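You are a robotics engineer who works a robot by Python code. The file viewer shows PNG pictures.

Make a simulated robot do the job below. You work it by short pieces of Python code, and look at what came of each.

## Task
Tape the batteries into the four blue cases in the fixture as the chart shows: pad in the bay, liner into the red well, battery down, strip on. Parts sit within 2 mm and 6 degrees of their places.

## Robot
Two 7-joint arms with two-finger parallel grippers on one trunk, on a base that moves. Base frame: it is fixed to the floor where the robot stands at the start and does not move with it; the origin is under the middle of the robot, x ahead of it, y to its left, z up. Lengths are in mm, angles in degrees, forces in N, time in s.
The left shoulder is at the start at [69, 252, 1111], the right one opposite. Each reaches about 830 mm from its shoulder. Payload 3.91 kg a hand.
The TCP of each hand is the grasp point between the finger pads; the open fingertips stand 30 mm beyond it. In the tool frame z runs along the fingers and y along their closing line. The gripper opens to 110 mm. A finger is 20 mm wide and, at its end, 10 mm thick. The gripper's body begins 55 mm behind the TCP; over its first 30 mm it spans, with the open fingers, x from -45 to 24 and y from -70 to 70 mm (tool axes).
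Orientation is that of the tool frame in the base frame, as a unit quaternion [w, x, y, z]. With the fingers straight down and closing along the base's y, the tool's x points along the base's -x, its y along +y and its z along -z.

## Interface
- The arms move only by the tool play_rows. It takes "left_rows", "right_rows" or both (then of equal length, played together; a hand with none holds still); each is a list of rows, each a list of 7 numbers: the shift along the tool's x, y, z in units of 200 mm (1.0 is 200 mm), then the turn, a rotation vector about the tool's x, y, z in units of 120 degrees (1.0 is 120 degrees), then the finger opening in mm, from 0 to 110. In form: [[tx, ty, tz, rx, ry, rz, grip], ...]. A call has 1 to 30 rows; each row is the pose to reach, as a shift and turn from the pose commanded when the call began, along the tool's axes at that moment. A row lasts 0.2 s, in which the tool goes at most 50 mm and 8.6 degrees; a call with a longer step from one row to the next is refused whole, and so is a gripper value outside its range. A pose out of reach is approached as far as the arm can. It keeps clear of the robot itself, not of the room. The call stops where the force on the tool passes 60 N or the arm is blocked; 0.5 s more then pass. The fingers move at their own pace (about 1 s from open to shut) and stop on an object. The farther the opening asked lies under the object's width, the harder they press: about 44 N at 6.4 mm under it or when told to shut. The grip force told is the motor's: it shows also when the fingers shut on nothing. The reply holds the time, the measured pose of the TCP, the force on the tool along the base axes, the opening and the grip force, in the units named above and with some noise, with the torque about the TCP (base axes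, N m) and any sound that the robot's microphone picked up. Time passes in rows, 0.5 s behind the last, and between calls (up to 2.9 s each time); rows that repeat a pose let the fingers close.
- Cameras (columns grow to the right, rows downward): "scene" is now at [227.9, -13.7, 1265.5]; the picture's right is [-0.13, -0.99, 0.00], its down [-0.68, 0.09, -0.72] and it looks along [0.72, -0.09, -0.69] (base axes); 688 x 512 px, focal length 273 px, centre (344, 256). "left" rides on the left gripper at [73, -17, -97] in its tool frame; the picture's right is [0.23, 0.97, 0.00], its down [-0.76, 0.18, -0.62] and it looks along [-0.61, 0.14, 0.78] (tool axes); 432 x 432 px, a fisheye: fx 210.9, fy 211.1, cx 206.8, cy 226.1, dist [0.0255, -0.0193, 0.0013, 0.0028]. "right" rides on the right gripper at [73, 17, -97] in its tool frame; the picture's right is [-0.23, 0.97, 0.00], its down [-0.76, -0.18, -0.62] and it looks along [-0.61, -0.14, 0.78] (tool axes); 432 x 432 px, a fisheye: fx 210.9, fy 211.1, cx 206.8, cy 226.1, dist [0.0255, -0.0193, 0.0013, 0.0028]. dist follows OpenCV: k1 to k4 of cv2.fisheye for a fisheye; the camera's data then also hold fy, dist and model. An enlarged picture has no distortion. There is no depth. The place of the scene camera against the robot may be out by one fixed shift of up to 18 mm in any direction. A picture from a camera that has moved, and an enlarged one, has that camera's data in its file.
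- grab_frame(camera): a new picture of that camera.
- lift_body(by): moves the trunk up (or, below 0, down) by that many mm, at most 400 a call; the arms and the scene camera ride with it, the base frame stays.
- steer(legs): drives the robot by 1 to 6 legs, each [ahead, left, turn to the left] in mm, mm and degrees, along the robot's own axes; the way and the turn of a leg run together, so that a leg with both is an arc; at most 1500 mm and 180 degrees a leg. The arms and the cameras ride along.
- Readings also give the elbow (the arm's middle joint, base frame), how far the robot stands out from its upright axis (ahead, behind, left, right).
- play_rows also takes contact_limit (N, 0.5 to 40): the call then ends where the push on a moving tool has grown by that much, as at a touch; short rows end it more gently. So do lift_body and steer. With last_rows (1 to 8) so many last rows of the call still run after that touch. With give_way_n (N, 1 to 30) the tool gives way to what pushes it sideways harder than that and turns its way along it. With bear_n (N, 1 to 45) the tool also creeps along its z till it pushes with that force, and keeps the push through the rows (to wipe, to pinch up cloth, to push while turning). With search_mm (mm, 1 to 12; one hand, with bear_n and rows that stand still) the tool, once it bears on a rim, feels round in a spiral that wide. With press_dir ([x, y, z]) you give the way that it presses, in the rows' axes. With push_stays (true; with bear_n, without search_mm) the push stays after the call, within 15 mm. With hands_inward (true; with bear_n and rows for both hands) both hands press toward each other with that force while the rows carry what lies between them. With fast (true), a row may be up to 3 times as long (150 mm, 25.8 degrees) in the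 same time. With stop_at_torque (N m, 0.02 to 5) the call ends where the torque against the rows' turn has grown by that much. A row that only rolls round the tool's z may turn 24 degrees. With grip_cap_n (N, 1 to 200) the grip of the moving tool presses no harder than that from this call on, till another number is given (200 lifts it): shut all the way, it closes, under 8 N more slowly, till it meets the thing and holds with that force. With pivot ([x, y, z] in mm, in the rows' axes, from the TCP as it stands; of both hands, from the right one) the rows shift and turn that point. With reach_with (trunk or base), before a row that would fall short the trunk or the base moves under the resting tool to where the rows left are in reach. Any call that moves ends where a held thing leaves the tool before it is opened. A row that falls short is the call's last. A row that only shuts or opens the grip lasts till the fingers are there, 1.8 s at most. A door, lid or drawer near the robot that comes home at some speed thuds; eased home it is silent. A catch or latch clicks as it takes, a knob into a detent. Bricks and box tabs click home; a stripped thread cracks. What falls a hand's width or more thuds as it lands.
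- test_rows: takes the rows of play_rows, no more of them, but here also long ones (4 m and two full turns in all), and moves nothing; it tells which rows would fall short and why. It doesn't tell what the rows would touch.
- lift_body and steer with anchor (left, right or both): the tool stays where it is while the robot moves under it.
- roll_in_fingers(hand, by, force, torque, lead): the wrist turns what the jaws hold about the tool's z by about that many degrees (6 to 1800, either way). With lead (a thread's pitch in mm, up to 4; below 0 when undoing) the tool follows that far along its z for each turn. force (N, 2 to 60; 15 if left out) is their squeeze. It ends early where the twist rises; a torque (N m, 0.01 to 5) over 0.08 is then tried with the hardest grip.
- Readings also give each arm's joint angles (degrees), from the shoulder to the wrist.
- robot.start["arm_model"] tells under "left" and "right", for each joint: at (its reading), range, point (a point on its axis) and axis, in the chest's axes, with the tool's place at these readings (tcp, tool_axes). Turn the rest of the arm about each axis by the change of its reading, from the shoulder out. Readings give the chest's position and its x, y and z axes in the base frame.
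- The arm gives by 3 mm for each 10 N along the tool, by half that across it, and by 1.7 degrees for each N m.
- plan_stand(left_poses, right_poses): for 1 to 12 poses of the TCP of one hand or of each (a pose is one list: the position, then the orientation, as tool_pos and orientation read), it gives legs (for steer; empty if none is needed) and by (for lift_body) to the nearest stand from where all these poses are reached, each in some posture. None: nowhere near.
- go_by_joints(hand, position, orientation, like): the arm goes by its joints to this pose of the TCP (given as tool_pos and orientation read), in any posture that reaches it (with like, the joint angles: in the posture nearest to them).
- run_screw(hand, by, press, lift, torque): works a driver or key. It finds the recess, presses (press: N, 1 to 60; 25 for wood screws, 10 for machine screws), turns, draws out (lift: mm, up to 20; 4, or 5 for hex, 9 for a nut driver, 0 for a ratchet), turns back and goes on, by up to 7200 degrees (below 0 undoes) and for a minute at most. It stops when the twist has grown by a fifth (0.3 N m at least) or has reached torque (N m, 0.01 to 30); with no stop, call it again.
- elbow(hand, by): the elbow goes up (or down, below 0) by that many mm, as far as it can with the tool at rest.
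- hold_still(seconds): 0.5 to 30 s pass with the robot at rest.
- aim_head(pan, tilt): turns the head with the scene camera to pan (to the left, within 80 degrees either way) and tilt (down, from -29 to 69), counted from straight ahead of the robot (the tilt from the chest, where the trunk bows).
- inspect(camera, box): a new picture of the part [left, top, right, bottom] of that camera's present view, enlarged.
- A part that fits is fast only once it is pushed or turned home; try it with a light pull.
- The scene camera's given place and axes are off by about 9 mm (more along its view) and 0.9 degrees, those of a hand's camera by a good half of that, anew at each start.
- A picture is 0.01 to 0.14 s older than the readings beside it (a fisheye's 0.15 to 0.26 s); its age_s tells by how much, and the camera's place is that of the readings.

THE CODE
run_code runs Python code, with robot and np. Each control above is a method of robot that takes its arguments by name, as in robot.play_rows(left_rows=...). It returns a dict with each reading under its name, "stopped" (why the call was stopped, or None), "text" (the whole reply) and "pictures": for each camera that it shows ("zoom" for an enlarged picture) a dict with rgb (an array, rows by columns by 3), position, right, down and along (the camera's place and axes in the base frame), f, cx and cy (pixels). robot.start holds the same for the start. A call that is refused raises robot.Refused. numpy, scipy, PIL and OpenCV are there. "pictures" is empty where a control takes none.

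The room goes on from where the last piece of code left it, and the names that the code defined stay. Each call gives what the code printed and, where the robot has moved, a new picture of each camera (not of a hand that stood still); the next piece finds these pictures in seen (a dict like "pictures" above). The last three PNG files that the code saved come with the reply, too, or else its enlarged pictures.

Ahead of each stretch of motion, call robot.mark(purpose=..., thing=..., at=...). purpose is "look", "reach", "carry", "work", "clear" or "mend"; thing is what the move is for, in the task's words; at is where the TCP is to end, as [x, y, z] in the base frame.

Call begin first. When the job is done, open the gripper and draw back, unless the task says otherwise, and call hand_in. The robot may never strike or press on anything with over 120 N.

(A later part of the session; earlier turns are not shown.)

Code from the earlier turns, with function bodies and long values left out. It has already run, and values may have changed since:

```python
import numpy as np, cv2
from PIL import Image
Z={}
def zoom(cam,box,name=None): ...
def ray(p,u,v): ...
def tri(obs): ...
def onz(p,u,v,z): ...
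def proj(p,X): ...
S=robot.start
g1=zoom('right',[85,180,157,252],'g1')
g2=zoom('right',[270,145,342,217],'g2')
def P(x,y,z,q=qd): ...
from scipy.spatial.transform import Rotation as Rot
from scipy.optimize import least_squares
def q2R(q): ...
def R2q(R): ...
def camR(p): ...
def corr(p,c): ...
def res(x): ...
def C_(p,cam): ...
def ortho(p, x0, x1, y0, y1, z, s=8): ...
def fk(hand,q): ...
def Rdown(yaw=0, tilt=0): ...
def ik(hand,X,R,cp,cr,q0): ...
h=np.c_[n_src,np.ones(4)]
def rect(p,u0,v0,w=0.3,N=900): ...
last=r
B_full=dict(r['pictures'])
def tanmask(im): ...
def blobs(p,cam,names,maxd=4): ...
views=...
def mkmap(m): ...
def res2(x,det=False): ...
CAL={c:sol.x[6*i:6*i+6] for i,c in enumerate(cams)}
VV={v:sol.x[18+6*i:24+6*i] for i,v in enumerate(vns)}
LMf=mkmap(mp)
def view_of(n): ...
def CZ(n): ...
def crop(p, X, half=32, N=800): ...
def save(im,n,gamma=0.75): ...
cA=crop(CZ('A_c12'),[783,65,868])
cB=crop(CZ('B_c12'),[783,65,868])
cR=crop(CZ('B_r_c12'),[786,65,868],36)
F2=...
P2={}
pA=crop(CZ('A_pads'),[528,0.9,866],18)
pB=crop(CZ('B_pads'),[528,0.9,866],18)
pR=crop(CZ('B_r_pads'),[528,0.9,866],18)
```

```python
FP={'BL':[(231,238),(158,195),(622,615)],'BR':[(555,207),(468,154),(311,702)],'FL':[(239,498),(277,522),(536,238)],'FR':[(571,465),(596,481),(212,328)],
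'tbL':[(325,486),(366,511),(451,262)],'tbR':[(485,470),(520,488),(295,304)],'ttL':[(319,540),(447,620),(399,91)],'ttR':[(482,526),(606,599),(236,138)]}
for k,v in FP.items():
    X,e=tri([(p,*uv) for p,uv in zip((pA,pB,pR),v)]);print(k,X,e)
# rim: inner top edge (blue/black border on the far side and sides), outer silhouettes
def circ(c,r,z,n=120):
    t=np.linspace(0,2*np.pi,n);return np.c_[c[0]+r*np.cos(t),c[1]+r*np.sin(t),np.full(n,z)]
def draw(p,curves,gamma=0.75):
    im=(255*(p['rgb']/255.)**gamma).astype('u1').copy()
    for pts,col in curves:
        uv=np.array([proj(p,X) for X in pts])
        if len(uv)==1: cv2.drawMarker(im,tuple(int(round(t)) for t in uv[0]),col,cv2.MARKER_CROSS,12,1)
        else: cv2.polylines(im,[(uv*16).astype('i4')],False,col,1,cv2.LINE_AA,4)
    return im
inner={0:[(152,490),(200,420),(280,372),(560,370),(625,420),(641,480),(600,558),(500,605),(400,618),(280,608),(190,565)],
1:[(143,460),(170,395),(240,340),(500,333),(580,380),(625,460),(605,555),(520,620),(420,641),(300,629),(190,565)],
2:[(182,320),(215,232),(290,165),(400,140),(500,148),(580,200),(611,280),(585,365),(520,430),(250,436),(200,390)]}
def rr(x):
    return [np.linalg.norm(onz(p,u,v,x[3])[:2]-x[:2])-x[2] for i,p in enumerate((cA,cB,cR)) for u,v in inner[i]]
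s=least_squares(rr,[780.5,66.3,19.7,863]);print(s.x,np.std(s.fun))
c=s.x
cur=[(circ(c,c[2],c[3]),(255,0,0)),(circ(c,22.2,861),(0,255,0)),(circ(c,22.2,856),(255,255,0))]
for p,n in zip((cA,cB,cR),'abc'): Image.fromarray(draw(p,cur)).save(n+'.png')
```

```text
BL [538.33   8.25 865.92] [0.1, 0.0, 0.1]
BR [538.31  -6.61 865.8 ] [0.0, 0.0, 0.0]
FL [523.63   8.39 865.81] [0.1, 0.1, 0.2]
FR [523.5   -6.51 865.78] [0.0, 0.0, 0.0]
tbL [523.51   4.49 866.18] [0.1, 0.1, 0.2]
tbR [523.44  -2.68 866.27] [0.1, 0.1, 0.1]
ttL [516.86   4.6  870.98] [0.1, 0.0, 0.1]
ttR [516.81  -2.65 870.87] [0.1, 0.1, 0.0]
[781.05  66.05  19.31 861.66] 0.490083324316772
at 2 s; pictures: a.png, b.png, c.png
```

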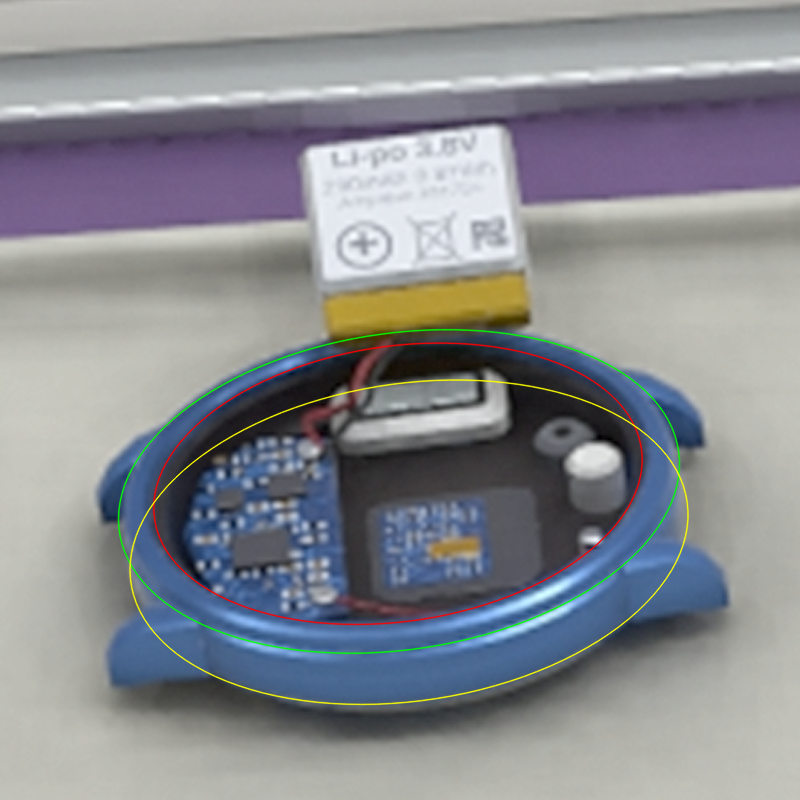

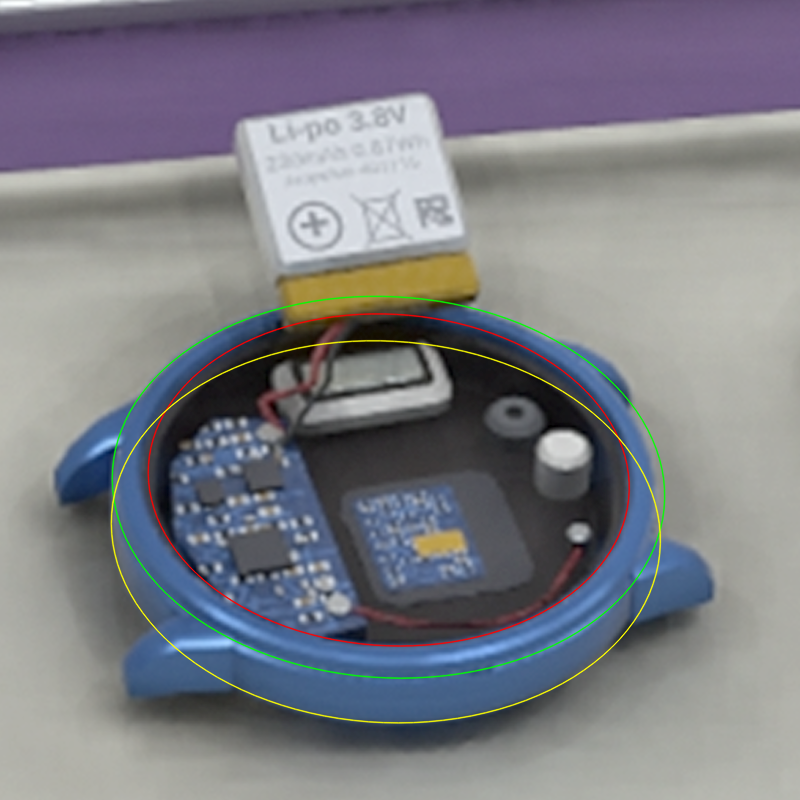

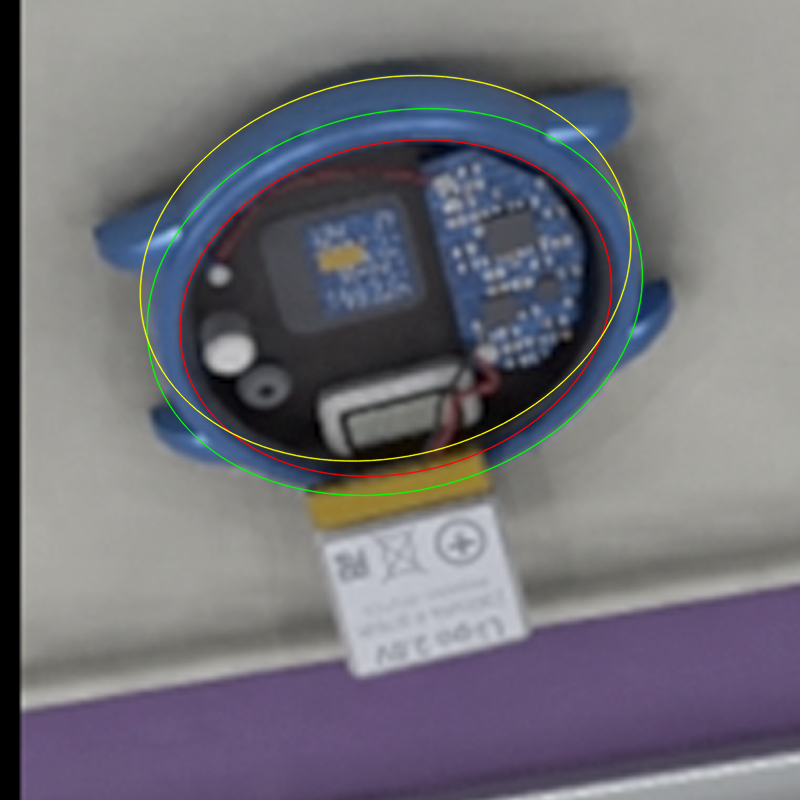

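```python
def Rz(a): return Rot.from_euler('z',a,degrees=True).as_matrix()
# hand camera in the tool frame (nominal + fitted)
RT0=np.diag([-1.,1,-1])
camT_R=np.array([[-0.2285,0.9735,0.],[-0.7615,-0.1788,-0.623],[-0.6065,-0.1425,0.7822]]).T
U_,_,V_=np.linalg.svd(camT_R);camT_R=U_@V_
def handcam(p,pos,R,cal=None):
    q=dict(p);q['position']=pos+R@np.array([73,17,-97.]);q['right'],q['down'],q['along']=(R@camT_R).T
    return corr(q,HC if cal is None else cal)
# refit the camera-to-finger relation in the tool frame alone
tipobs=[(g1,258,112,[10,-54.9,30]),(g1,322,222,[-10,-54.9,30]),(g2,98,143,[10,54.9,30]),(g2,96,268,[-10,54.9,30])]
def rt(x):
    c=np.r_[x,CAL['right'][3:]]
    return np.concatenate([(proj(handcam(p,np.zeros(3),np.eye(3),c),np.array(Y))-[u,v])*170/p['f'] for p,u,v,Y in tipobs])
s=least_squares(rt,CAL['right'][:3]);print(s.x,s.fun);HC=np.r_[s.x,CAL['right'][3:]]
q=CZ('B_r_nA');off=handcam(q,np.zeros(3),RT0)['position'];print('TCP by vision',q['position']-off, Rot.from_matrix(camR(q)@camR(handcam(q,np.zeros(3),RT0)).T).as_rotvec(degrees=True))
CMD={'p':np.array([566.8,22.3,1108.2]),'R':RT0.copy(),'g':110.}
LOG=[]
def torows(poses):
    p0,R0=CMD['p'],CMD['R'];rows=[];prev=np.zeros(3)
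    for p,R,g in poses:
        rv=Rot.from_matrix(R0.T@R).as_rotvec()
        if np.linalg.norm(rv-prev)>np.pi: rv=rv*(1-2*np.pi/np.linalg.norm(rv))
        prev=rv
        rows.append([float(v) for v in np.r_[R0.T@(p-p0)/200,np.degrees(rv)/120,g]])
    return rows
def play(poses,quiet=False,**kw):
    global last
    r=robot.play_rows(right_rows=torows(poses),**kw);last=r
    if r['stopped'] is None: CMD['p'],CMD['R'],CMD['g']=np.array(poses[-1][0],float),poses[-1][1],poses[-1][2]
    else: CMD['p']=np.array(r['right_tool_pos']);CMD['g']=poses[-1][2]
    LOG.append((CMD['p'].copy(),np.array(r['right_tool_pos']),r['stopped']))
    if not quiet: print('t',r['clock'],'stop',r['stopped'],'cmd',CMD['p'],'read',r['right_tool_pos'],'dR',Rot.from_matrix(q2R(r['right_orientation'])@CMD['R'].T).as_rotvec(degrees=True),'F',r['right_ft_force'],'T',r['right_ft_torque'],'w',r['right_gripper_width'],'gf',r['right_grasp_force'],'q',r['right_joint angles'],[ (k,r[k]) for k in r if 'sound' in k or 'mean' in k])
    return r
from scipy.interpolate import PchipInterpolator
def path(way,n,ease=True):
    # way: list of (tipx,tipy,tipz,yaw,tilt,grip), first = present; smooth curve through them, n rows
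    W=np.array(way,float);d=np.linalg.norm(np.diff(W[:,:3],axis=0),axis=1)+3*np.abs(np.diff(W[:,3]))+3*np.abs(np.diff(W[:,4]))+1e-3
    s=np.r_[0,np.cumsum(d**0.75)];s/=s[-1];f=PchipInterpolator(s,W)
    t=np.arange(1,n+1)/n
    if ease: t=0.35*t+0.65*(t*t*(3-2*t))
    return [pose(*w) for w in f(t)]
def pose(x,y,z,yaw,tilt,g):
    R=Rdown(yaw,tilt);return (np.array([x,y,z])-R@[0,0,30.],R,float(np.clip(g,0,110)))
def here():
    R=CMD['R'];t=CMD['p']+R@[0,0,30.]
    yaw=np.degrees(np.arctan2(-R[0,1],R[1,1]));M=Rdown(yaw).T@R
    if 'yaw' in CMD: yaw+=360*round((CMD['yaw']-yaw)/360)
    return [*t,yaw,np.degrees(np.arctan2(M[0,2],M[0,0])),CMD['g']]
print(here())
ps=path([here(),[755,61,950,5,0,62],[780.9,66.1,884,5.8,0,54]],13)
print(robot.test_rows(right_rows=torows(ps))['text'])
robot.mark(purpose='reach',thing='second blue case in the tray',at=[780.9,66.1,889])
r=play(ps)
```

```text
[ 0.27  2.91 10.24] [-0.05 -0.65  0.3   0.74  0.04 -0.53 -0.26  0.55]
TCP by vision [ 566.33   21.85 1108.71] [-0.02  0.03 -0.06]
[np.float64(566.8), np.float64(22.3), np.float64(1078.2), np.float64(-0.0), np.float64(0.0), 110.0]
every row is in reach
t 5.6 stop None cmd [780.9  66.1 914. ] read [780.5, 66.0, 914.2] dR [-0.23 -0.01 -0.18] F [0.1, -0.8, 1.1] T [0.01, -0.01, -0.05] w 58.1 gf 0.1 q [119.1, 16.0, -91.3, 65.3, -89.6, 89.0, -136.4] []
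at 6 s; pictures: scene, right
```

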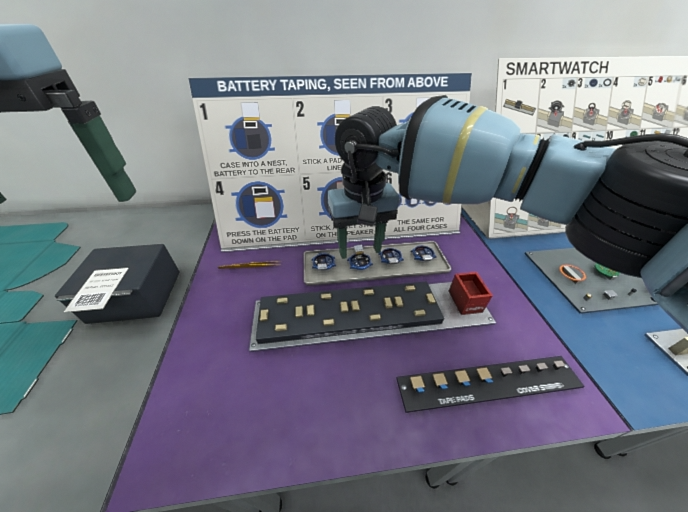

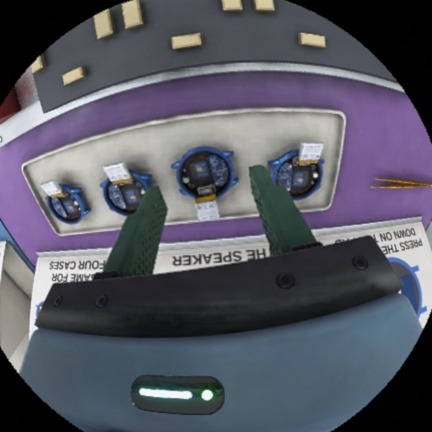

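```python
SC=CAL['scene']+VV['Bs']
SCP={k:CZ('B_nA')[k].copy() for k in('position','right','down','along')}
FULL={'right':{k:v for k,v in B_full['right'].items() if k!='rgb'},'scene':{k:v for k,v in B_full['scene'].items() if k!='rgb'}}
def hz(X,size=72):
    full=handcam(FULL['right'],CMD['p'],CMD['R']);u,v=proj(full,X)
    u=int(np.clip(u-size/2,0,432-size));v=int(np.clip(v-size/2,0,432-size))
    z=zoom('right',[u,v,u+size,v+size]);z=dict(z);z['raw']={k:z[k] for k in('position','right','down','along')}
    return handcam(z,CMD['p'],CMD['R'])
def sz(X,w=114):
    full=dict(FULL['scene']);full.update(SCP);u,v=proj(full,X);h=int(w*512/688)
    u=int(np.clip(u-w/2,0,688-w));v=int(np.clip(v-h/2,0,512-h))
    z=dict(zoom('scene',[u,v,u+w,v+h]));z['raw']={k:z[k] for k in('position','right','down','along')};z.update(SCP);return z
def fingers(w,p=None,R=None):
    p=CMD['p'] if p is None else p;R=CMD['R'] if R is None else R;out=[]
    for s in(1,-1):
        c=np.array([[10,s*w/2,15],[10,s*w/2,30],[-10,s*w/2,30],[-10,s*(w/2+10),30],[10,s*(w/2+10),30],[10,s*w/2,30]])
        out.append((c@R.T+p,(255,0,255)))
    return out
c2=np.array([780.9,66.1,852.]);CM={k:Rz(-5.8)@(v-c2) for k,v in P2.items()}
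def casecur(c,yaw,keys=None):
    c=np.array(c,float)
    return [(circ(c,19.3,c[2]+9.7),(255,0,0)),(circ(c,22,c[2]+4),(255,255,0))]+[([Rz(yaw)@v+c],(0,255,0)) for k,v in CM.items() if keys is None or k in keys]
h=hz(c2+[2,0,10],84);h2=hz(CMD['p']+[0,0,-30],140);s_=sz(c2+[0,0,20])
print(h['raw']['position'],CMD['p']+CMD['R']@[73,17,-97], s_['raw']['position'],B_full['scene']['position'])
H1=crop(h,c2+[2,0,10],34,900)
Image.fromarray(draw(H1,casecur(c2,5.8))).save('a.png')
Image.fromarray(draw(crop(h2,CMD['p']+[0,0,-30],48,900),fingers(54))).save('b.png')
Image.fromarray(draw(crop(s_,c2+[0,0,20],48,900),fingers(54)+casecur(c2,5.8,[]))).save('c.png')
print({k:v.round(1).tolist() for k,v in CM.items()})
```

```text
Traceback (most recent call last):
  File "code26", line 4, in <module>
    FULL={'right':{k:v for k,v in B_full['right'].items() if k!='rgb'},'scene':{k:v for k,v in B_full['scene'].items() if k!='rgb'}}
                                  ~~~~~~^^^^^^^^^
KeyError: 'right'
at 6 s; pictures: none, as the robot has not moved
```

```python
FULL={c:{k:v for k,v in S['pictures'][c].items() if k!='rgb'} for c in('right','scene')}
def hz(X,size=72):
    full=handcam(FULL['right'],CMD['p'],CMD['R']);u,v=proj(full,X)
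    u=int(np.clip(u-size/2,0,432-size));v=int(np.clip(v-size/2,0,432-size))
    z=zoom('right',[u,v,u+size,v+size]);z=dict(z);z['raw']={k:z[k] for k in('position','right','down','along')}
    return handcam(z,CMD['p'],CMD['R'])
def sz(X,w=114):
    full=dict(FULL['scene']);full.update(SCP);u,v=proj(full,X);h=int(w*512/688)
    u=int(np.clip(u-w/2,0,688-w));v=int(np.clip(v-h/2,0,512-h))
    z=dict(zoom('scene',[u,v,u+w,v+h]));z['raw']={k:z[k] for k in('position','right','down','along')};z.update(SCP);return z
def fingers(w,p=None,R=None):
    p=CMD['p'] if p is None else p;R=CMD['R'] if R is None else R;out=[]
    for s in(1,-1):
        c=np.array([[10,s*w/2,15],[10,s*w/2,30],[-10,s*w/2,30],[-10,s*(w/2+10),30],[10,s*(w/2+10),30],[10,s*w/2,30]])
        out.append((c@R.T+p,(255,0,255)))
    return out
c2=np.array([780.9,66.1,852.]);CM={k:Rz(-5.8)@(v-c2) for k,v in P2.items()}
def casecur(c,yaw,keys=None):
    c=np.array(c,float)
    return [(circ(c,19.3,c[2]+9.7),(255,0,0)),(circ(c,22,c[2]+4),(255,255,0))]+[([Rz(yaw)@v+c],(0,255,0)) for k,v in CM.items() if keys is None or k in keys]
h=hz(c2+[2,0,10],84);h2=hz(CMD['p']+[0,0,-30],140);s_=sz(c2+[0,0,20])
print(h['raw']['position'],CMD['p']+CMD['R']@[73,17,-97], s_['raw']['position'],Z['B_nA']['position'])
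H1=crop(h,c2+[2,0,10],34,900)
Image.fromarray(draw(H1,casecur(c2,5.8))).save('a.png')
H2=crop(h2,CMD['p']+[0,0,-30],48,900);S2=crop(s_,c2+[0,0,20],48,900)
Image.fromarray(draw(H2,fingers(54))).save('b.png')
Image.fromarray(draw(S2,fingers(54)+casecur(c2,5.8,[]))).save('c.png')
print({k:v.round(1).tolist() for k,v in CM.items()})
```

```text
[ 706.7   77.5 1010.9] [ 706.56   75.64 1011.  ] [ 388.4  155.6 1264.8] [ 388.3  155.8 1265.5]
{'batTL': [31.8, 3.8, 21.6], 'batTR': [32.0, -12.1, 21.1], 'batBL': [19.3, 4.0, 16.3], 'batBR': [18.2, -11.6, 16.9], 'plus': [21.8, 0.2, 18.0], 'yelBL': [15.6, 4.1, 13.6], 'yelBR': [14.8, -11.9, 13.9], 'cyl': [1.3, -15.4, 8.2], 'ring': [7.7, -13.2, 6.8], 'solR': [-6.5, -14.3, 6.1], 'solF': [-10.4, 6.9, 6.9], 'solB': [10.2, 6.9, 6.7], 'orange': [-3.9, -3.4, 5.2], 'chip': [-3.4, 11.5, 7.5], 'spk': [13.7, -2.5, 8.6], 'lugFL': [-12.0, 24.5, 2.2], 'lugFR': [-11.9, -24.1, 1.8], 'lugBL': [11.0, 24.3, 2.0]}
at 6 s; pictures: a.png, b.png, c.png
```

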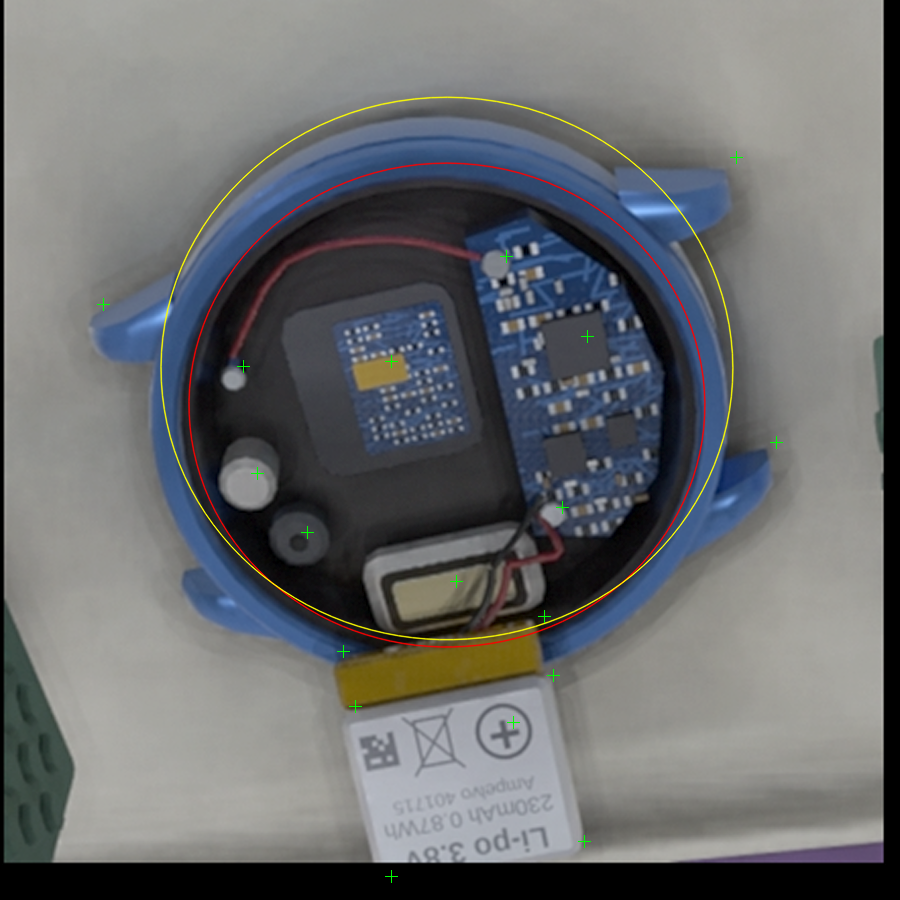

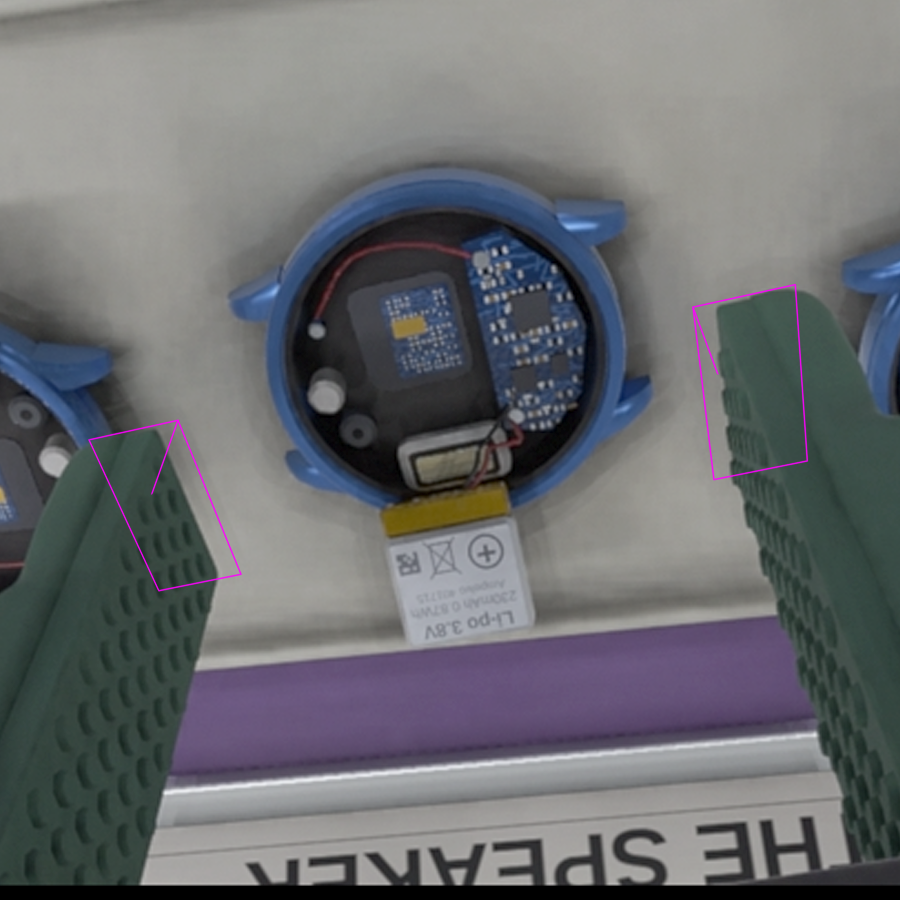

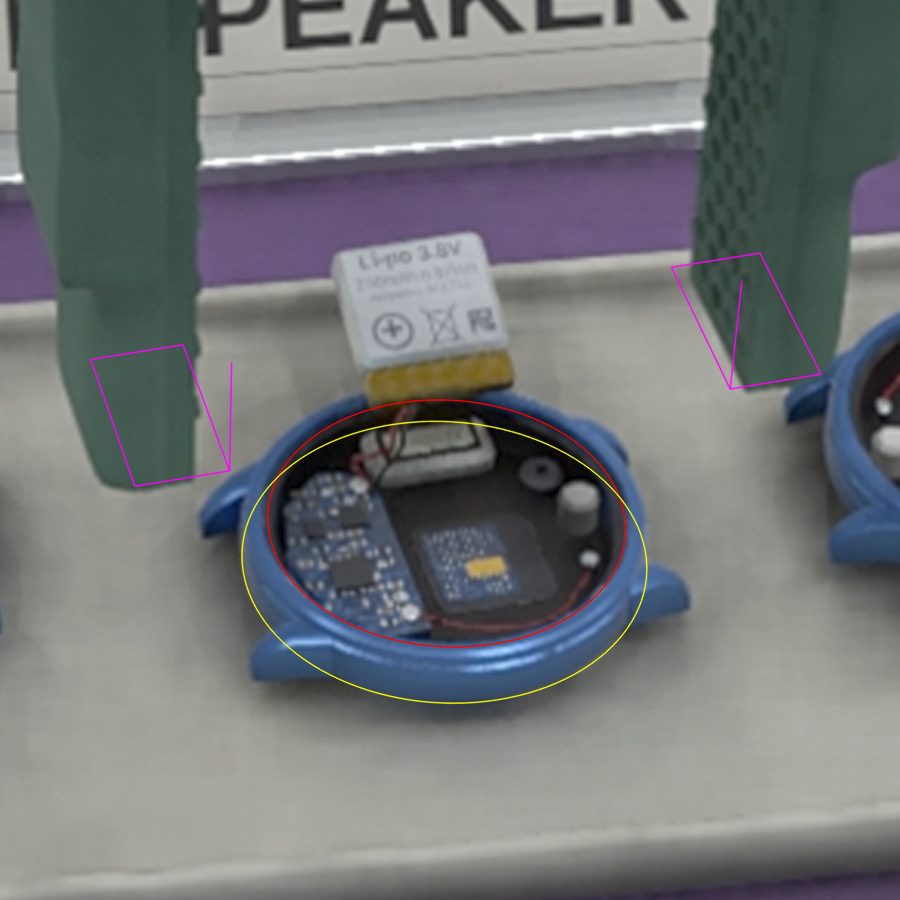

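```python
FH={'cyl':(249,481),'ring':(299,542),'solR':(233,378),'solF':(496,265),'solB':(553,514),'orange':(380,372),'chip':(575,345),'plus':(503,731),'knee':(513,567),'lugFL':(725,171),'lugFR':(90,320)}
F2['knee']=[(355,407),(312,388),(452,400)]
P2['knee']=tri([(p,*uv) for p,uv in zip((cA,cB,cR),F2['knee'])])[0]
def shift(p,d,rv=None,about=None):
    q=dict(p);q['position']=p['position']+d
    if rv is not None:
        R=Rot.from_rotvec(np.radians(rv)).as_matrix();q['position']=about+R@(p['position']-about)+d
        for k in('right','down','along'): q[k]=R@p[k]
    return q
ks=list(FH)
tipS=[((195,485),[10,29.05,30]),((748,390),[10,-29.05,30]),((692,279),[-10,-29.05,30])]
def rb(x):
    q=shift(H1,x[:3],x[3:6],CMD['p']);X=dict(zip(ks,x[6:].reshape(-1,3)));r=[]
    for k in ks:
        r+=list((proj(q,X[k])-FH[k])/13.2/0.12)
        for p,uv in zip((cA,cB,cR),F2[k]): r+=list((proj(p,X[k])-uv)/12/0.2)
    return np.r_[r,x[:3]/1.5,x[3:6]/0.25]
s=least_squares(rb,np.r_[np.zeros(6),np.ravel([P2[k] for k in ks])],loss='soft_l1');print(s.x[:6],np.std(s.fun))
dH=s.x[:6];H1c=shift(H1,dH[:3],dH[3:],CMD['p'])
for k,X in zip(ks,s.x[6:].reshape(-1,3)): P2[k]=X;print(k,X)
Rt=Rot.from_rotvec(np.radians(dH[3:])).as_matrix()@CMD['R']
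for uv,Y in tipS: print('tip in scene',(proj(S2,CMD['p']+dH[:3]+Rt@Y)-uv)/9.4)
H2c=shift(H2,dH[:3],dH[3:],CMD['p'])
for a,b in (((717,303),(195,485)),((157,430),(748,390)),((217,577),(692,279))):
    X,e=tri([(H2c,*a),(S2,*b)]);print(X,e,Rt.T@(X-CMD['p']-dH[:3]))
save(crop(H1c,c2+[0,0,8],26,1000),'a.png',0.6);Hq=crop(H1c,c2+[0,0,8],26,1000)
```

```text
[-0.54  0.73 -0.38  0.09 -0.   -0.2 ] 0.5307708686033182
cyl [783.49  51.05 860.37]
ring [789.91  53.78 858.82]
solR [776.02  51.21 858.07]
solF [769.73  71.95 858.95]
solB [790.13  74.02 858.91]
orange [777.41  62.25 857.2 ]
chip [776.23  77.1  859.63]
plus [802.46  68.44 870.07]
knee [793.45  70.31 860.49]
lugFL [766.92  89.23 853.87]
lugFR [771.79  40.75 853.59]
tip in scene [ 0.8  -0.57]
tip in scene [-0.65  0.36]
tip in scene [-0.92 -0.81]
[768.36  95.43 882.22] [0.0, 0.0] [ 9.15 29.59 31.44]
[774.19  36.23 883.04] [0.2, 0.2] [  9.13 -29.89  30.53]
[794.67  37.44 881.02] [0.0, 0.0] [-11.37 -30.69  32.55]
at 6 s; pictures: a.png
```

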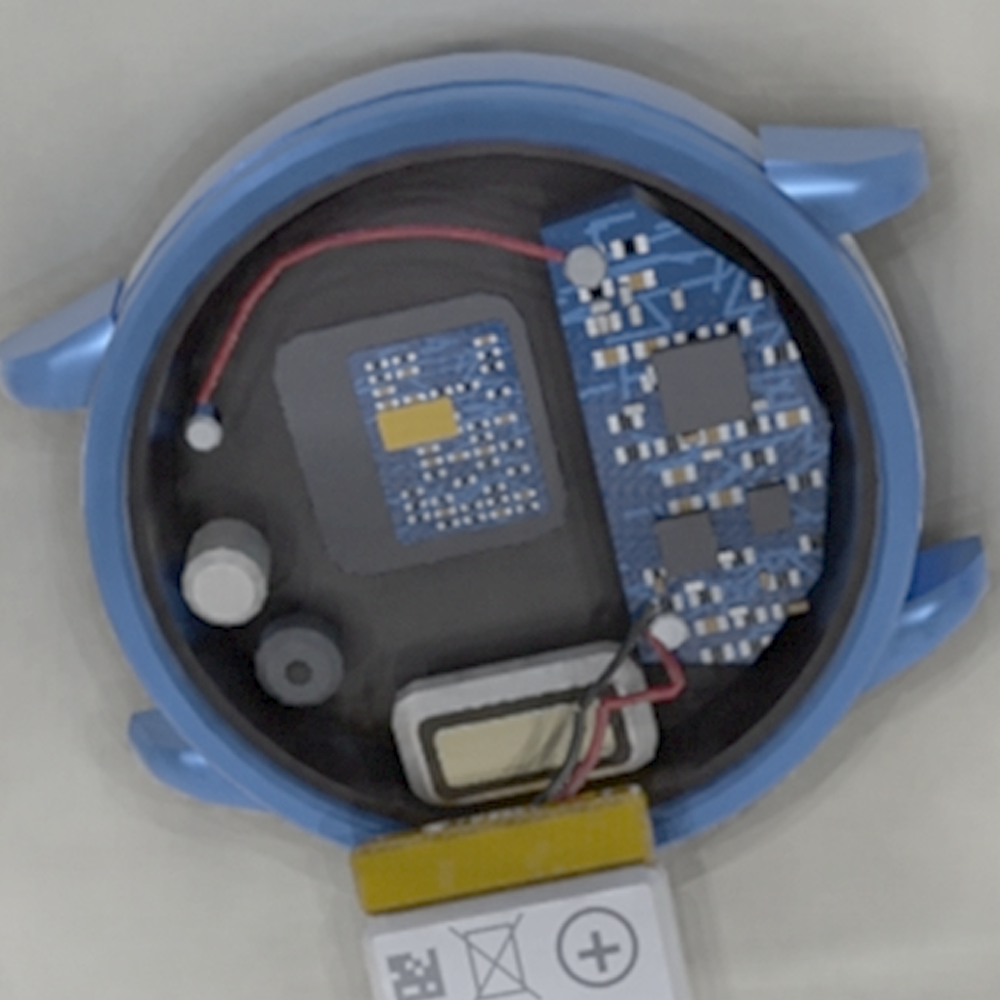

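```python
innH=[(520,141),(330,185),(190,310),(128,480),(160,650),(260,775),(720,790),(830,660),(877,480),(830,300),(700,180)]
def rr(x):
    return [np.linalg.norm(onz(p,u,v,x[3])[:2]-x[:2])-x[2] for i,p in enumerate((cA,cB,cR)) for u,v in inner[i]]+[2*(np.linalg.norm(onz(Hq,u,v,x[3])[:2]-x[:2])-x[2]) for u,v in innH]
s=least_squares(rr,[780.5,66.3,19.7,863],loss='soft_l1',f_scale=.3);print(s.x,s.fun)
c2=np.array([s.x[0],s.x[1],852.]);CM={k:Rz(-5.8)@(v-c2) for k,v in P2.items()}
tc=lambda X:Rz(-5.8)@(X-c2)
for k in('bayBL','bayBR'):
    pass
print('bayBL',tc(tri([(Hq,573,528),(cB,339,485),(cA,368,497)])[0]),'bayBR',tc(tri([(Hq,335,582),(cB,497,466),(cA,540,485)])[0]))
for uv in((272,338),(505,285),(573,528),(335,582)): print('bay',tc(onz(Hq,*uv,857)))
print('spk corner',tc(tri([(Hq,420,722),(cB,433,381),(cA,487,403)])[0]))
for uv in((388,695),(640,640),(662,755),(415,812),(420,722),(632,757)): print('spk',tc(onz(Hq,*uv,860.4)))
for uv in((765,127),(920,130),(918,195),(860,233),(800,200),(0,350),(15,405),(85,408),(130,715),(980,537),(985,590)): print('lug',tc(onz(Hq,*uv,856)))
print({k:v.round(1).tolist() for k,v in CM.items()})
cur=[(circ(c2,s.x[2],s.x[3]),(255,0,0)),(circ(c2,22,860),(0,255,0)),(circ(c2,22,856),(255,255,0))]
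Image.fromarray(draw(Hq,cur)).save('a.png');Image.fromarray(draw(cA,cur)).save('b.png');Image.fromarray(draw(cB,cur)).save('c.png')
```

```text
[781.48  66.14  19.43 861.42] [ 0.12 -0.07 -0.02 -0.8  -0.55  0.11  1.39  0.73 -0.5  -1.01 -0.88  0.16
  0.09  0.07  0.18  0.34  0.   -0.03 -0.1  -0.35 -0.22 -0.28 -0.17  0.29
  0.92  0.16  0.33  0.08 -0.16 -0.39 -0.39 -1.07 -0.51  0.23 -0.31 -0.73
 -0.24  0.47  1.15  0.88 -0.45 -0.12  1.18  1.32]
bayBL [2.75 2.98 6.21] bayBR [  3.6  -10.57   4.55]
bay [-10.57  -9.57   5.  ]
bay [-10.49   2.68   5.  ]
bay [3.23 3.1  5.  ]
bay [  3.3  -10.11   5.  ]
spk corner [11.18 -7.41  7.93]
spk [ 8.81 -8.51  8.4 ]
spk [8.78 5.46 8.4 ]
spk [15.9   5.19  8.4 ]
spk [16.22 -8.94  8.4 ]
spk [10.81 -7.24  8.4 ]
spk [15.64  3.56  8.4 ]
lug [-14.86  16.92   4.  ]
lug [-12.93  24.34   4.  ]
lug [-9.77 23.76  4.  ]
lug [-8.55 20.62  4.  ]
lug [-10.9   17.97   4.  ]
lug [-12.85 -23.59   4.  ]
lug [ -9.85 -23.83   4.  ]
lug [ -8.85 -20.33   4.  ]
lug [  8.92 -23.67   4.  ]
lug [ 9.32 24.24  4.  ]
lug [12.49 24.08  4.  ]
{'batTL': [31.2, 3.8, 21.6], 'batTR': [31.4, -12.1, 21.1], 'batBL': [18.7, 4.0, 16.3], 'batBR': [17.6, -11.6, 16.9], 'plus': [21.1, 0.2, 18.1], 'yelBL': [15.0, 4.1, 13.6], 'yelBR': [14.2, -11.8, 13.9], 'cyl': [0.5, -15.2, 8.4], 'ring': [7.1, -13.2, 6.8], 'solR': [-6.9, -14.3, 6.1], 'solF': [-11.1, 7.0, 7.0], 'solB': [9.4, 7.0, 6.9], 'orange': [-4.4, -3.5, 5.2], 'chip': [-4.1, 11.4, 7.6], 'spk': [13.2, -2.5, 8.6], 'lugFL': [-12.2, 24.4, 1.9], 'lugFR': [-12.2, -24.3, 1.6], 'lugBL': [10.4, 24.3, 2.0], 'knee': [12.3, 2.9, 8.5]}
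at 6 s; pictures: a.png, b.png, c.png
```

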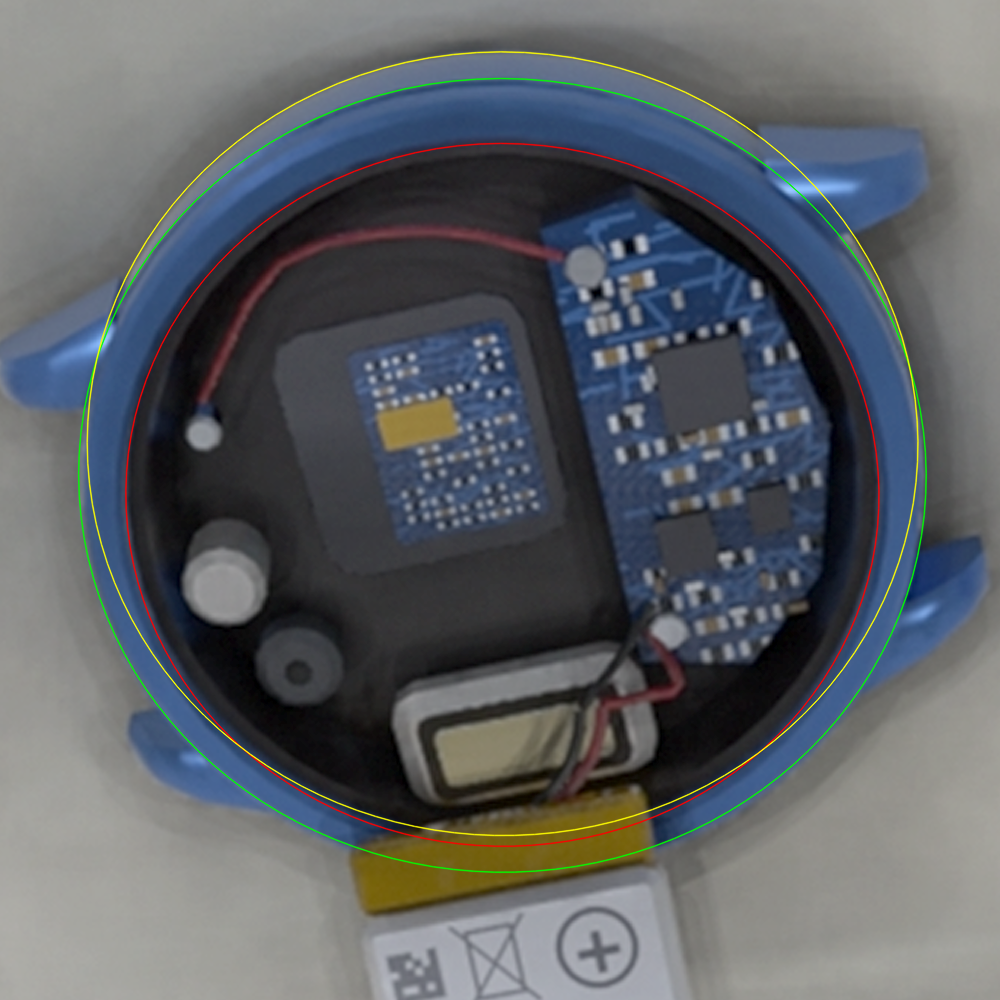

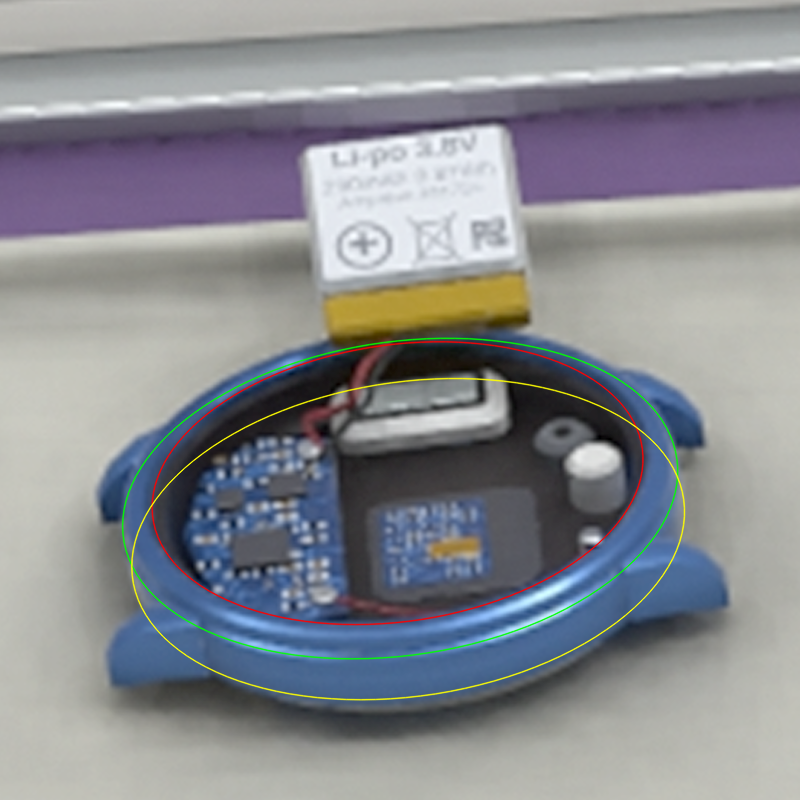

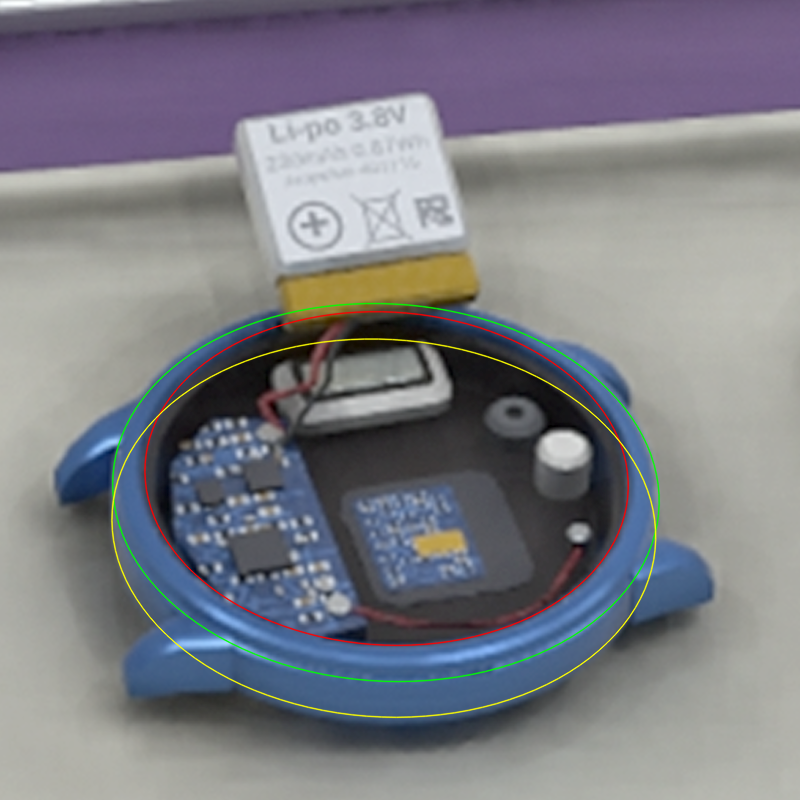

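```python
def setg(ps,g,k=0): return [(p,R,(float(g) if i>=k else gg)) for i,(p,R,gg) in enumerate(ps)]
def hold(n,g=None): return [(CMD['p'].copy(),CMD['R'].copy(),CMD['g'] if g is None else float(g))]*n
ps=setg(path([here(),[782,65.4,868,6,0,48],[782,65.4,859.4,6,0,48]],6),48)
r=play(ps+[ps[-1]]*3)
print(r['text'])
h2=hz(CMD['p']+[0,0,-30],110);s_=sz(c2+[0,0,12])
H2=crop(h2,CMD['p']+[0,0,-30],38,900);S2=crop(s_,c2+[0,0,12],42,900)
Image.fromarray(draw(H2,fingers(r['right_gripper_width'])+casecur(c2,5.8))).save('b.png')
Image.fromarray(draw(S2,fingers(r['right_gripper_width']))).save('c.png')
```

```text
t 7.5 stop None cmd [782.   65.4 889.4] read [781.0, 65.3, 889.6] dR [-0.11 -0.01 -0.04] F [-0.3, -0.1, -0.5] T [0.01, -0.01, -0.03] w 48.4 gf 0.1 q [116.9, 16.2, -92.0, 65.2, -90.8, 86.8, -137.1] [('left_mean force', [-0.44, -0.08, -0.2]), ('right_mean force', [-0.13, 0.19, -0.06])]
clock: 7.5
left_tool_pos: [660.5, 396.9, 1127.1]
left_orientation: [-0.001, 0.0, 1.0, 0.0]
left_ft_force: [0.4, 0.1, 1.2]
left_mean force: [-0.44, -0.08, -0.2]
left_ft_torque: [0.05, -0.02, -0.01]
left_gripper_width: 110.0
left_grasp_force: 0.1
left_joint angles: [136.4, 41.5, -78.0, 94.5, -74.1, 111.8, -122.4]
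left_elbow: [484.9, 619.7, 1195.2]
right_tool_pos: [781.0, 65.3, 889.6]
right_orientation: [0.0, -0.052, 0.999, -0.001]
right_ft_force: [-0.3, -0.1, -0.5]
right_mean force: [-0.13, 0.19, -0.06]
right_ft_torque: [0.01, -0.01, -0.03]
right_gripper_width: 48.4
right_grasp_force: 0.1
right_joint angles: [116.9, 16.2, -92.0, 65.2, -90.8, 86.8, -137.1]
right_elbow: [557.6, -147.9, 1093.9]
right joints allow a turn about the tool's z of: [310.0, -30.0]
trunk travel left (down, up): [-375.0, 139.0]
robot x, y, heading: [160.9, 169.4, -0.2]
stands out: [673.0, 300.0, 524.0, 385.0]
chest position: [212.4, 169.9, 1120.5]
chest axes: [[0.8745, -0.0012, -0.4851], [0.0014, 1.0, 0.0], [0.4851, -0.0007, 0.8745]]
head pan, tilt: [-7.5, 43.6]
at 8 s; pictures: scene, right, b.png, c.png
```

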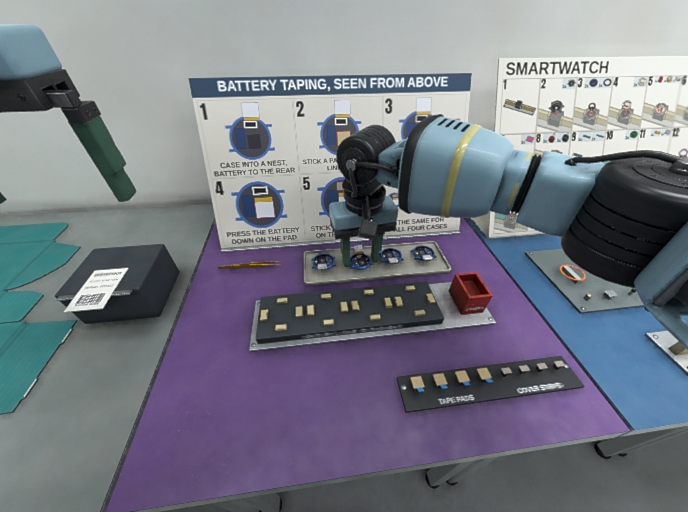

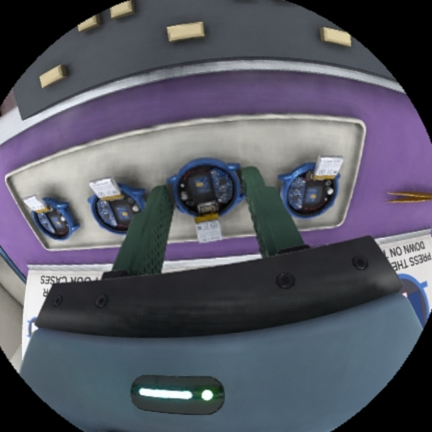

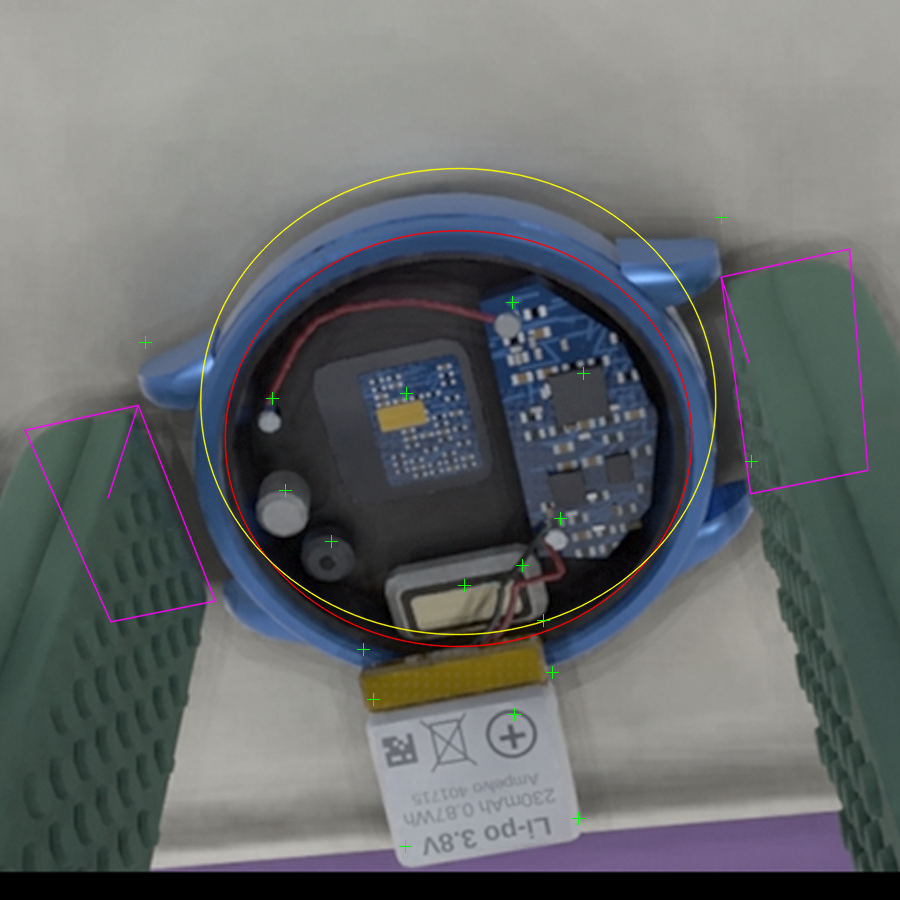

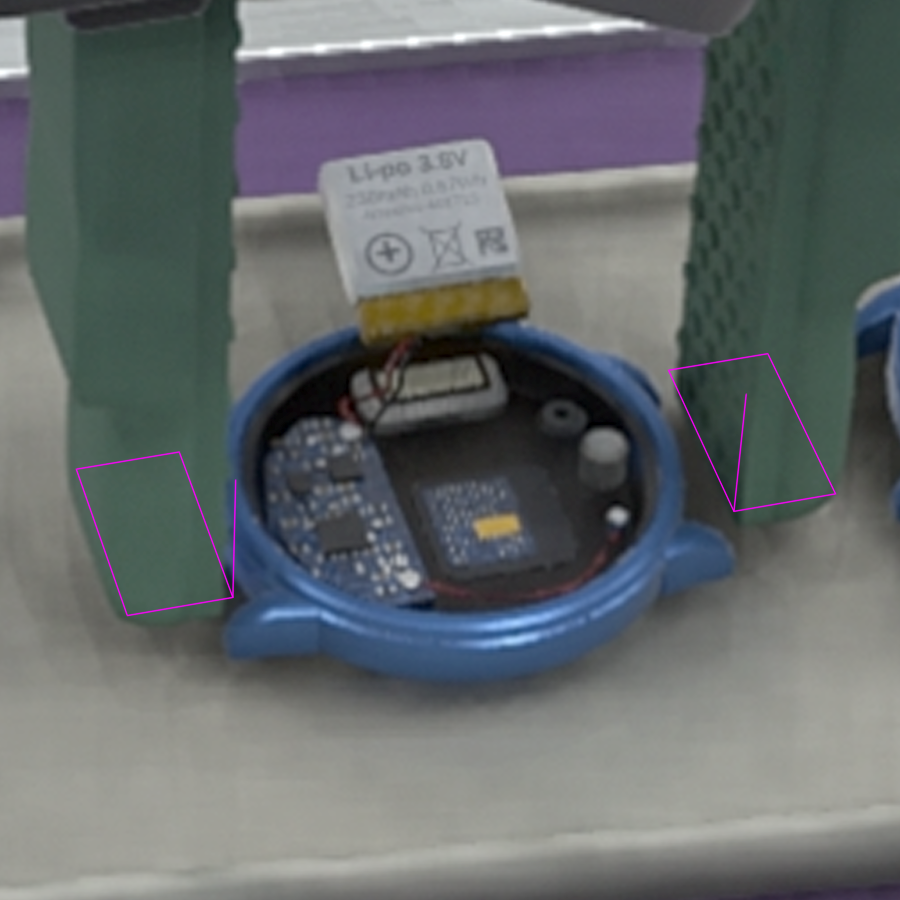

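```python
def loc(p,picks,c,yaw,prior=(2,2,2),extra=None):
    s_px=p['f']/((np.array(c)-p['position'])@p['along'])
    def f(x):
        q=shift(p,x[:3],[0,0,x[3]],CMD['p'])
        r=[(proj(q,Rz(yaw)@CM[k]+c)-uv)/s_px/0.12 for k,uv in picks.items()]
        return np.r_[np.ravel(r),x[:3]/prior,x[3]/1.0]
    s=least_squares(f,np.zeros(4));return s.x,np.std(s.fun[:-4])*0.12,np.sqrt(np.diag(np.linalg.inv(s.jac.T@s.jac)))
pk={'cyl':(282,511),'ring':(327,561),'solR':(269,422),'solF':(508,325),'solB':(556,539),'orange':(401,417),'chip':(579,397),'plus':(511,734)}
print(loc(H2,pk,c2,5.8))
# blocks seen at the top of the same view
def blockobs(names):
    out=[]
    for k in names:
        full=handcam(FULL['right'],CMD['p'],CMD['R']);u,v=proj(full,LMf[k])
        if np.hypot(u-207,v-226)>215 or v<14: continue
        z=hz(LMf[k],72);m=tanmask(z['rgb']).astype('u1');n,lab,st,ce=cv2.connectedComponentsWithStats(m)
        uv=proj(z,LMf[k]);sp=z['f']/((LMf[k]-z['position'])@z['along'])
        ok=[j for j in range(1,n) if st[j,4]>40*sp*sp and np.linalg.norm(ce[j]-uv)<5*sp and st[j,0]>0 and st[j,1]>0 and st[j,0]+st[j,2]<432 and st[j,1]+st[j,3]<432]
        if ok: out.append((k,z,ce[ok[0]],sp,st[ok[0],4]/sp/sp))
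    return out
bo=blockobs(['n2B','n3B','n4B','n3L','n3R','n4L','n2R']);print([(b[0],round(b[4]),((proj(b[1],LMf[b[0]])-b[2])/b[3]).round(1)) for b in bo])
def f(x):
    q=shift(H2,x[:3],x[3:],CMD['p'])
    r=[(proj(q,Rz(5.8)@CM[k]+c2)-uv)/11.8/0.15 for k,uv in pk.items()]+[(proj(shift(z,x[:3],x[3:],CMD['p']),LMf[k])-uv)/sp/0.4 for k,z,uv,sp,_ in bo]
    return np.r_[np.ravel(r),x[:3]/2,x[3:]/0.25]
s=least_squares(f,np.zeros(6));print(s.x,s.fun)
ta=hz(CMD['p']+CMD['R']@[0,26,30],72);tb=hz(CMD['p']+CMD['R']@[0,-26,30],72)
TA=crop(ta,CMD['p']+CMD['R']@[0,26,30],16,800);TB=crop(tb,CMD['p']+CMD['R']@[0,-26,30],16,800)
Image.fromarray(draw(TA,fingers(48.4),0.6)).save('a.png');Image.fromarray(draw(TB,fingers(48.4),0.6)).save('b.png')
```

```text
(array([-1.64,  0.55, -0.76, -0.07]), np.float64(0.06502295232707686), array([0.2 , 0.05, 0.34, 0.18]))
[('n3B', 203, array([-0.1, -3.9]))]
[-2.04  0.56  0.02  0.09  0.11  0.02] [ 0.54  0.45  0.64  0.2   0.6  -0.44 -0.41  1.16 -0.73  0.24  0.73 -0.48
 -0.62 -0.17 -0.56 -0.66 -0.44 -1.14 -1.02  0.28  0.01  0.34  0.42  0.09]
at 8 s; pictures: a.png, b.png
```

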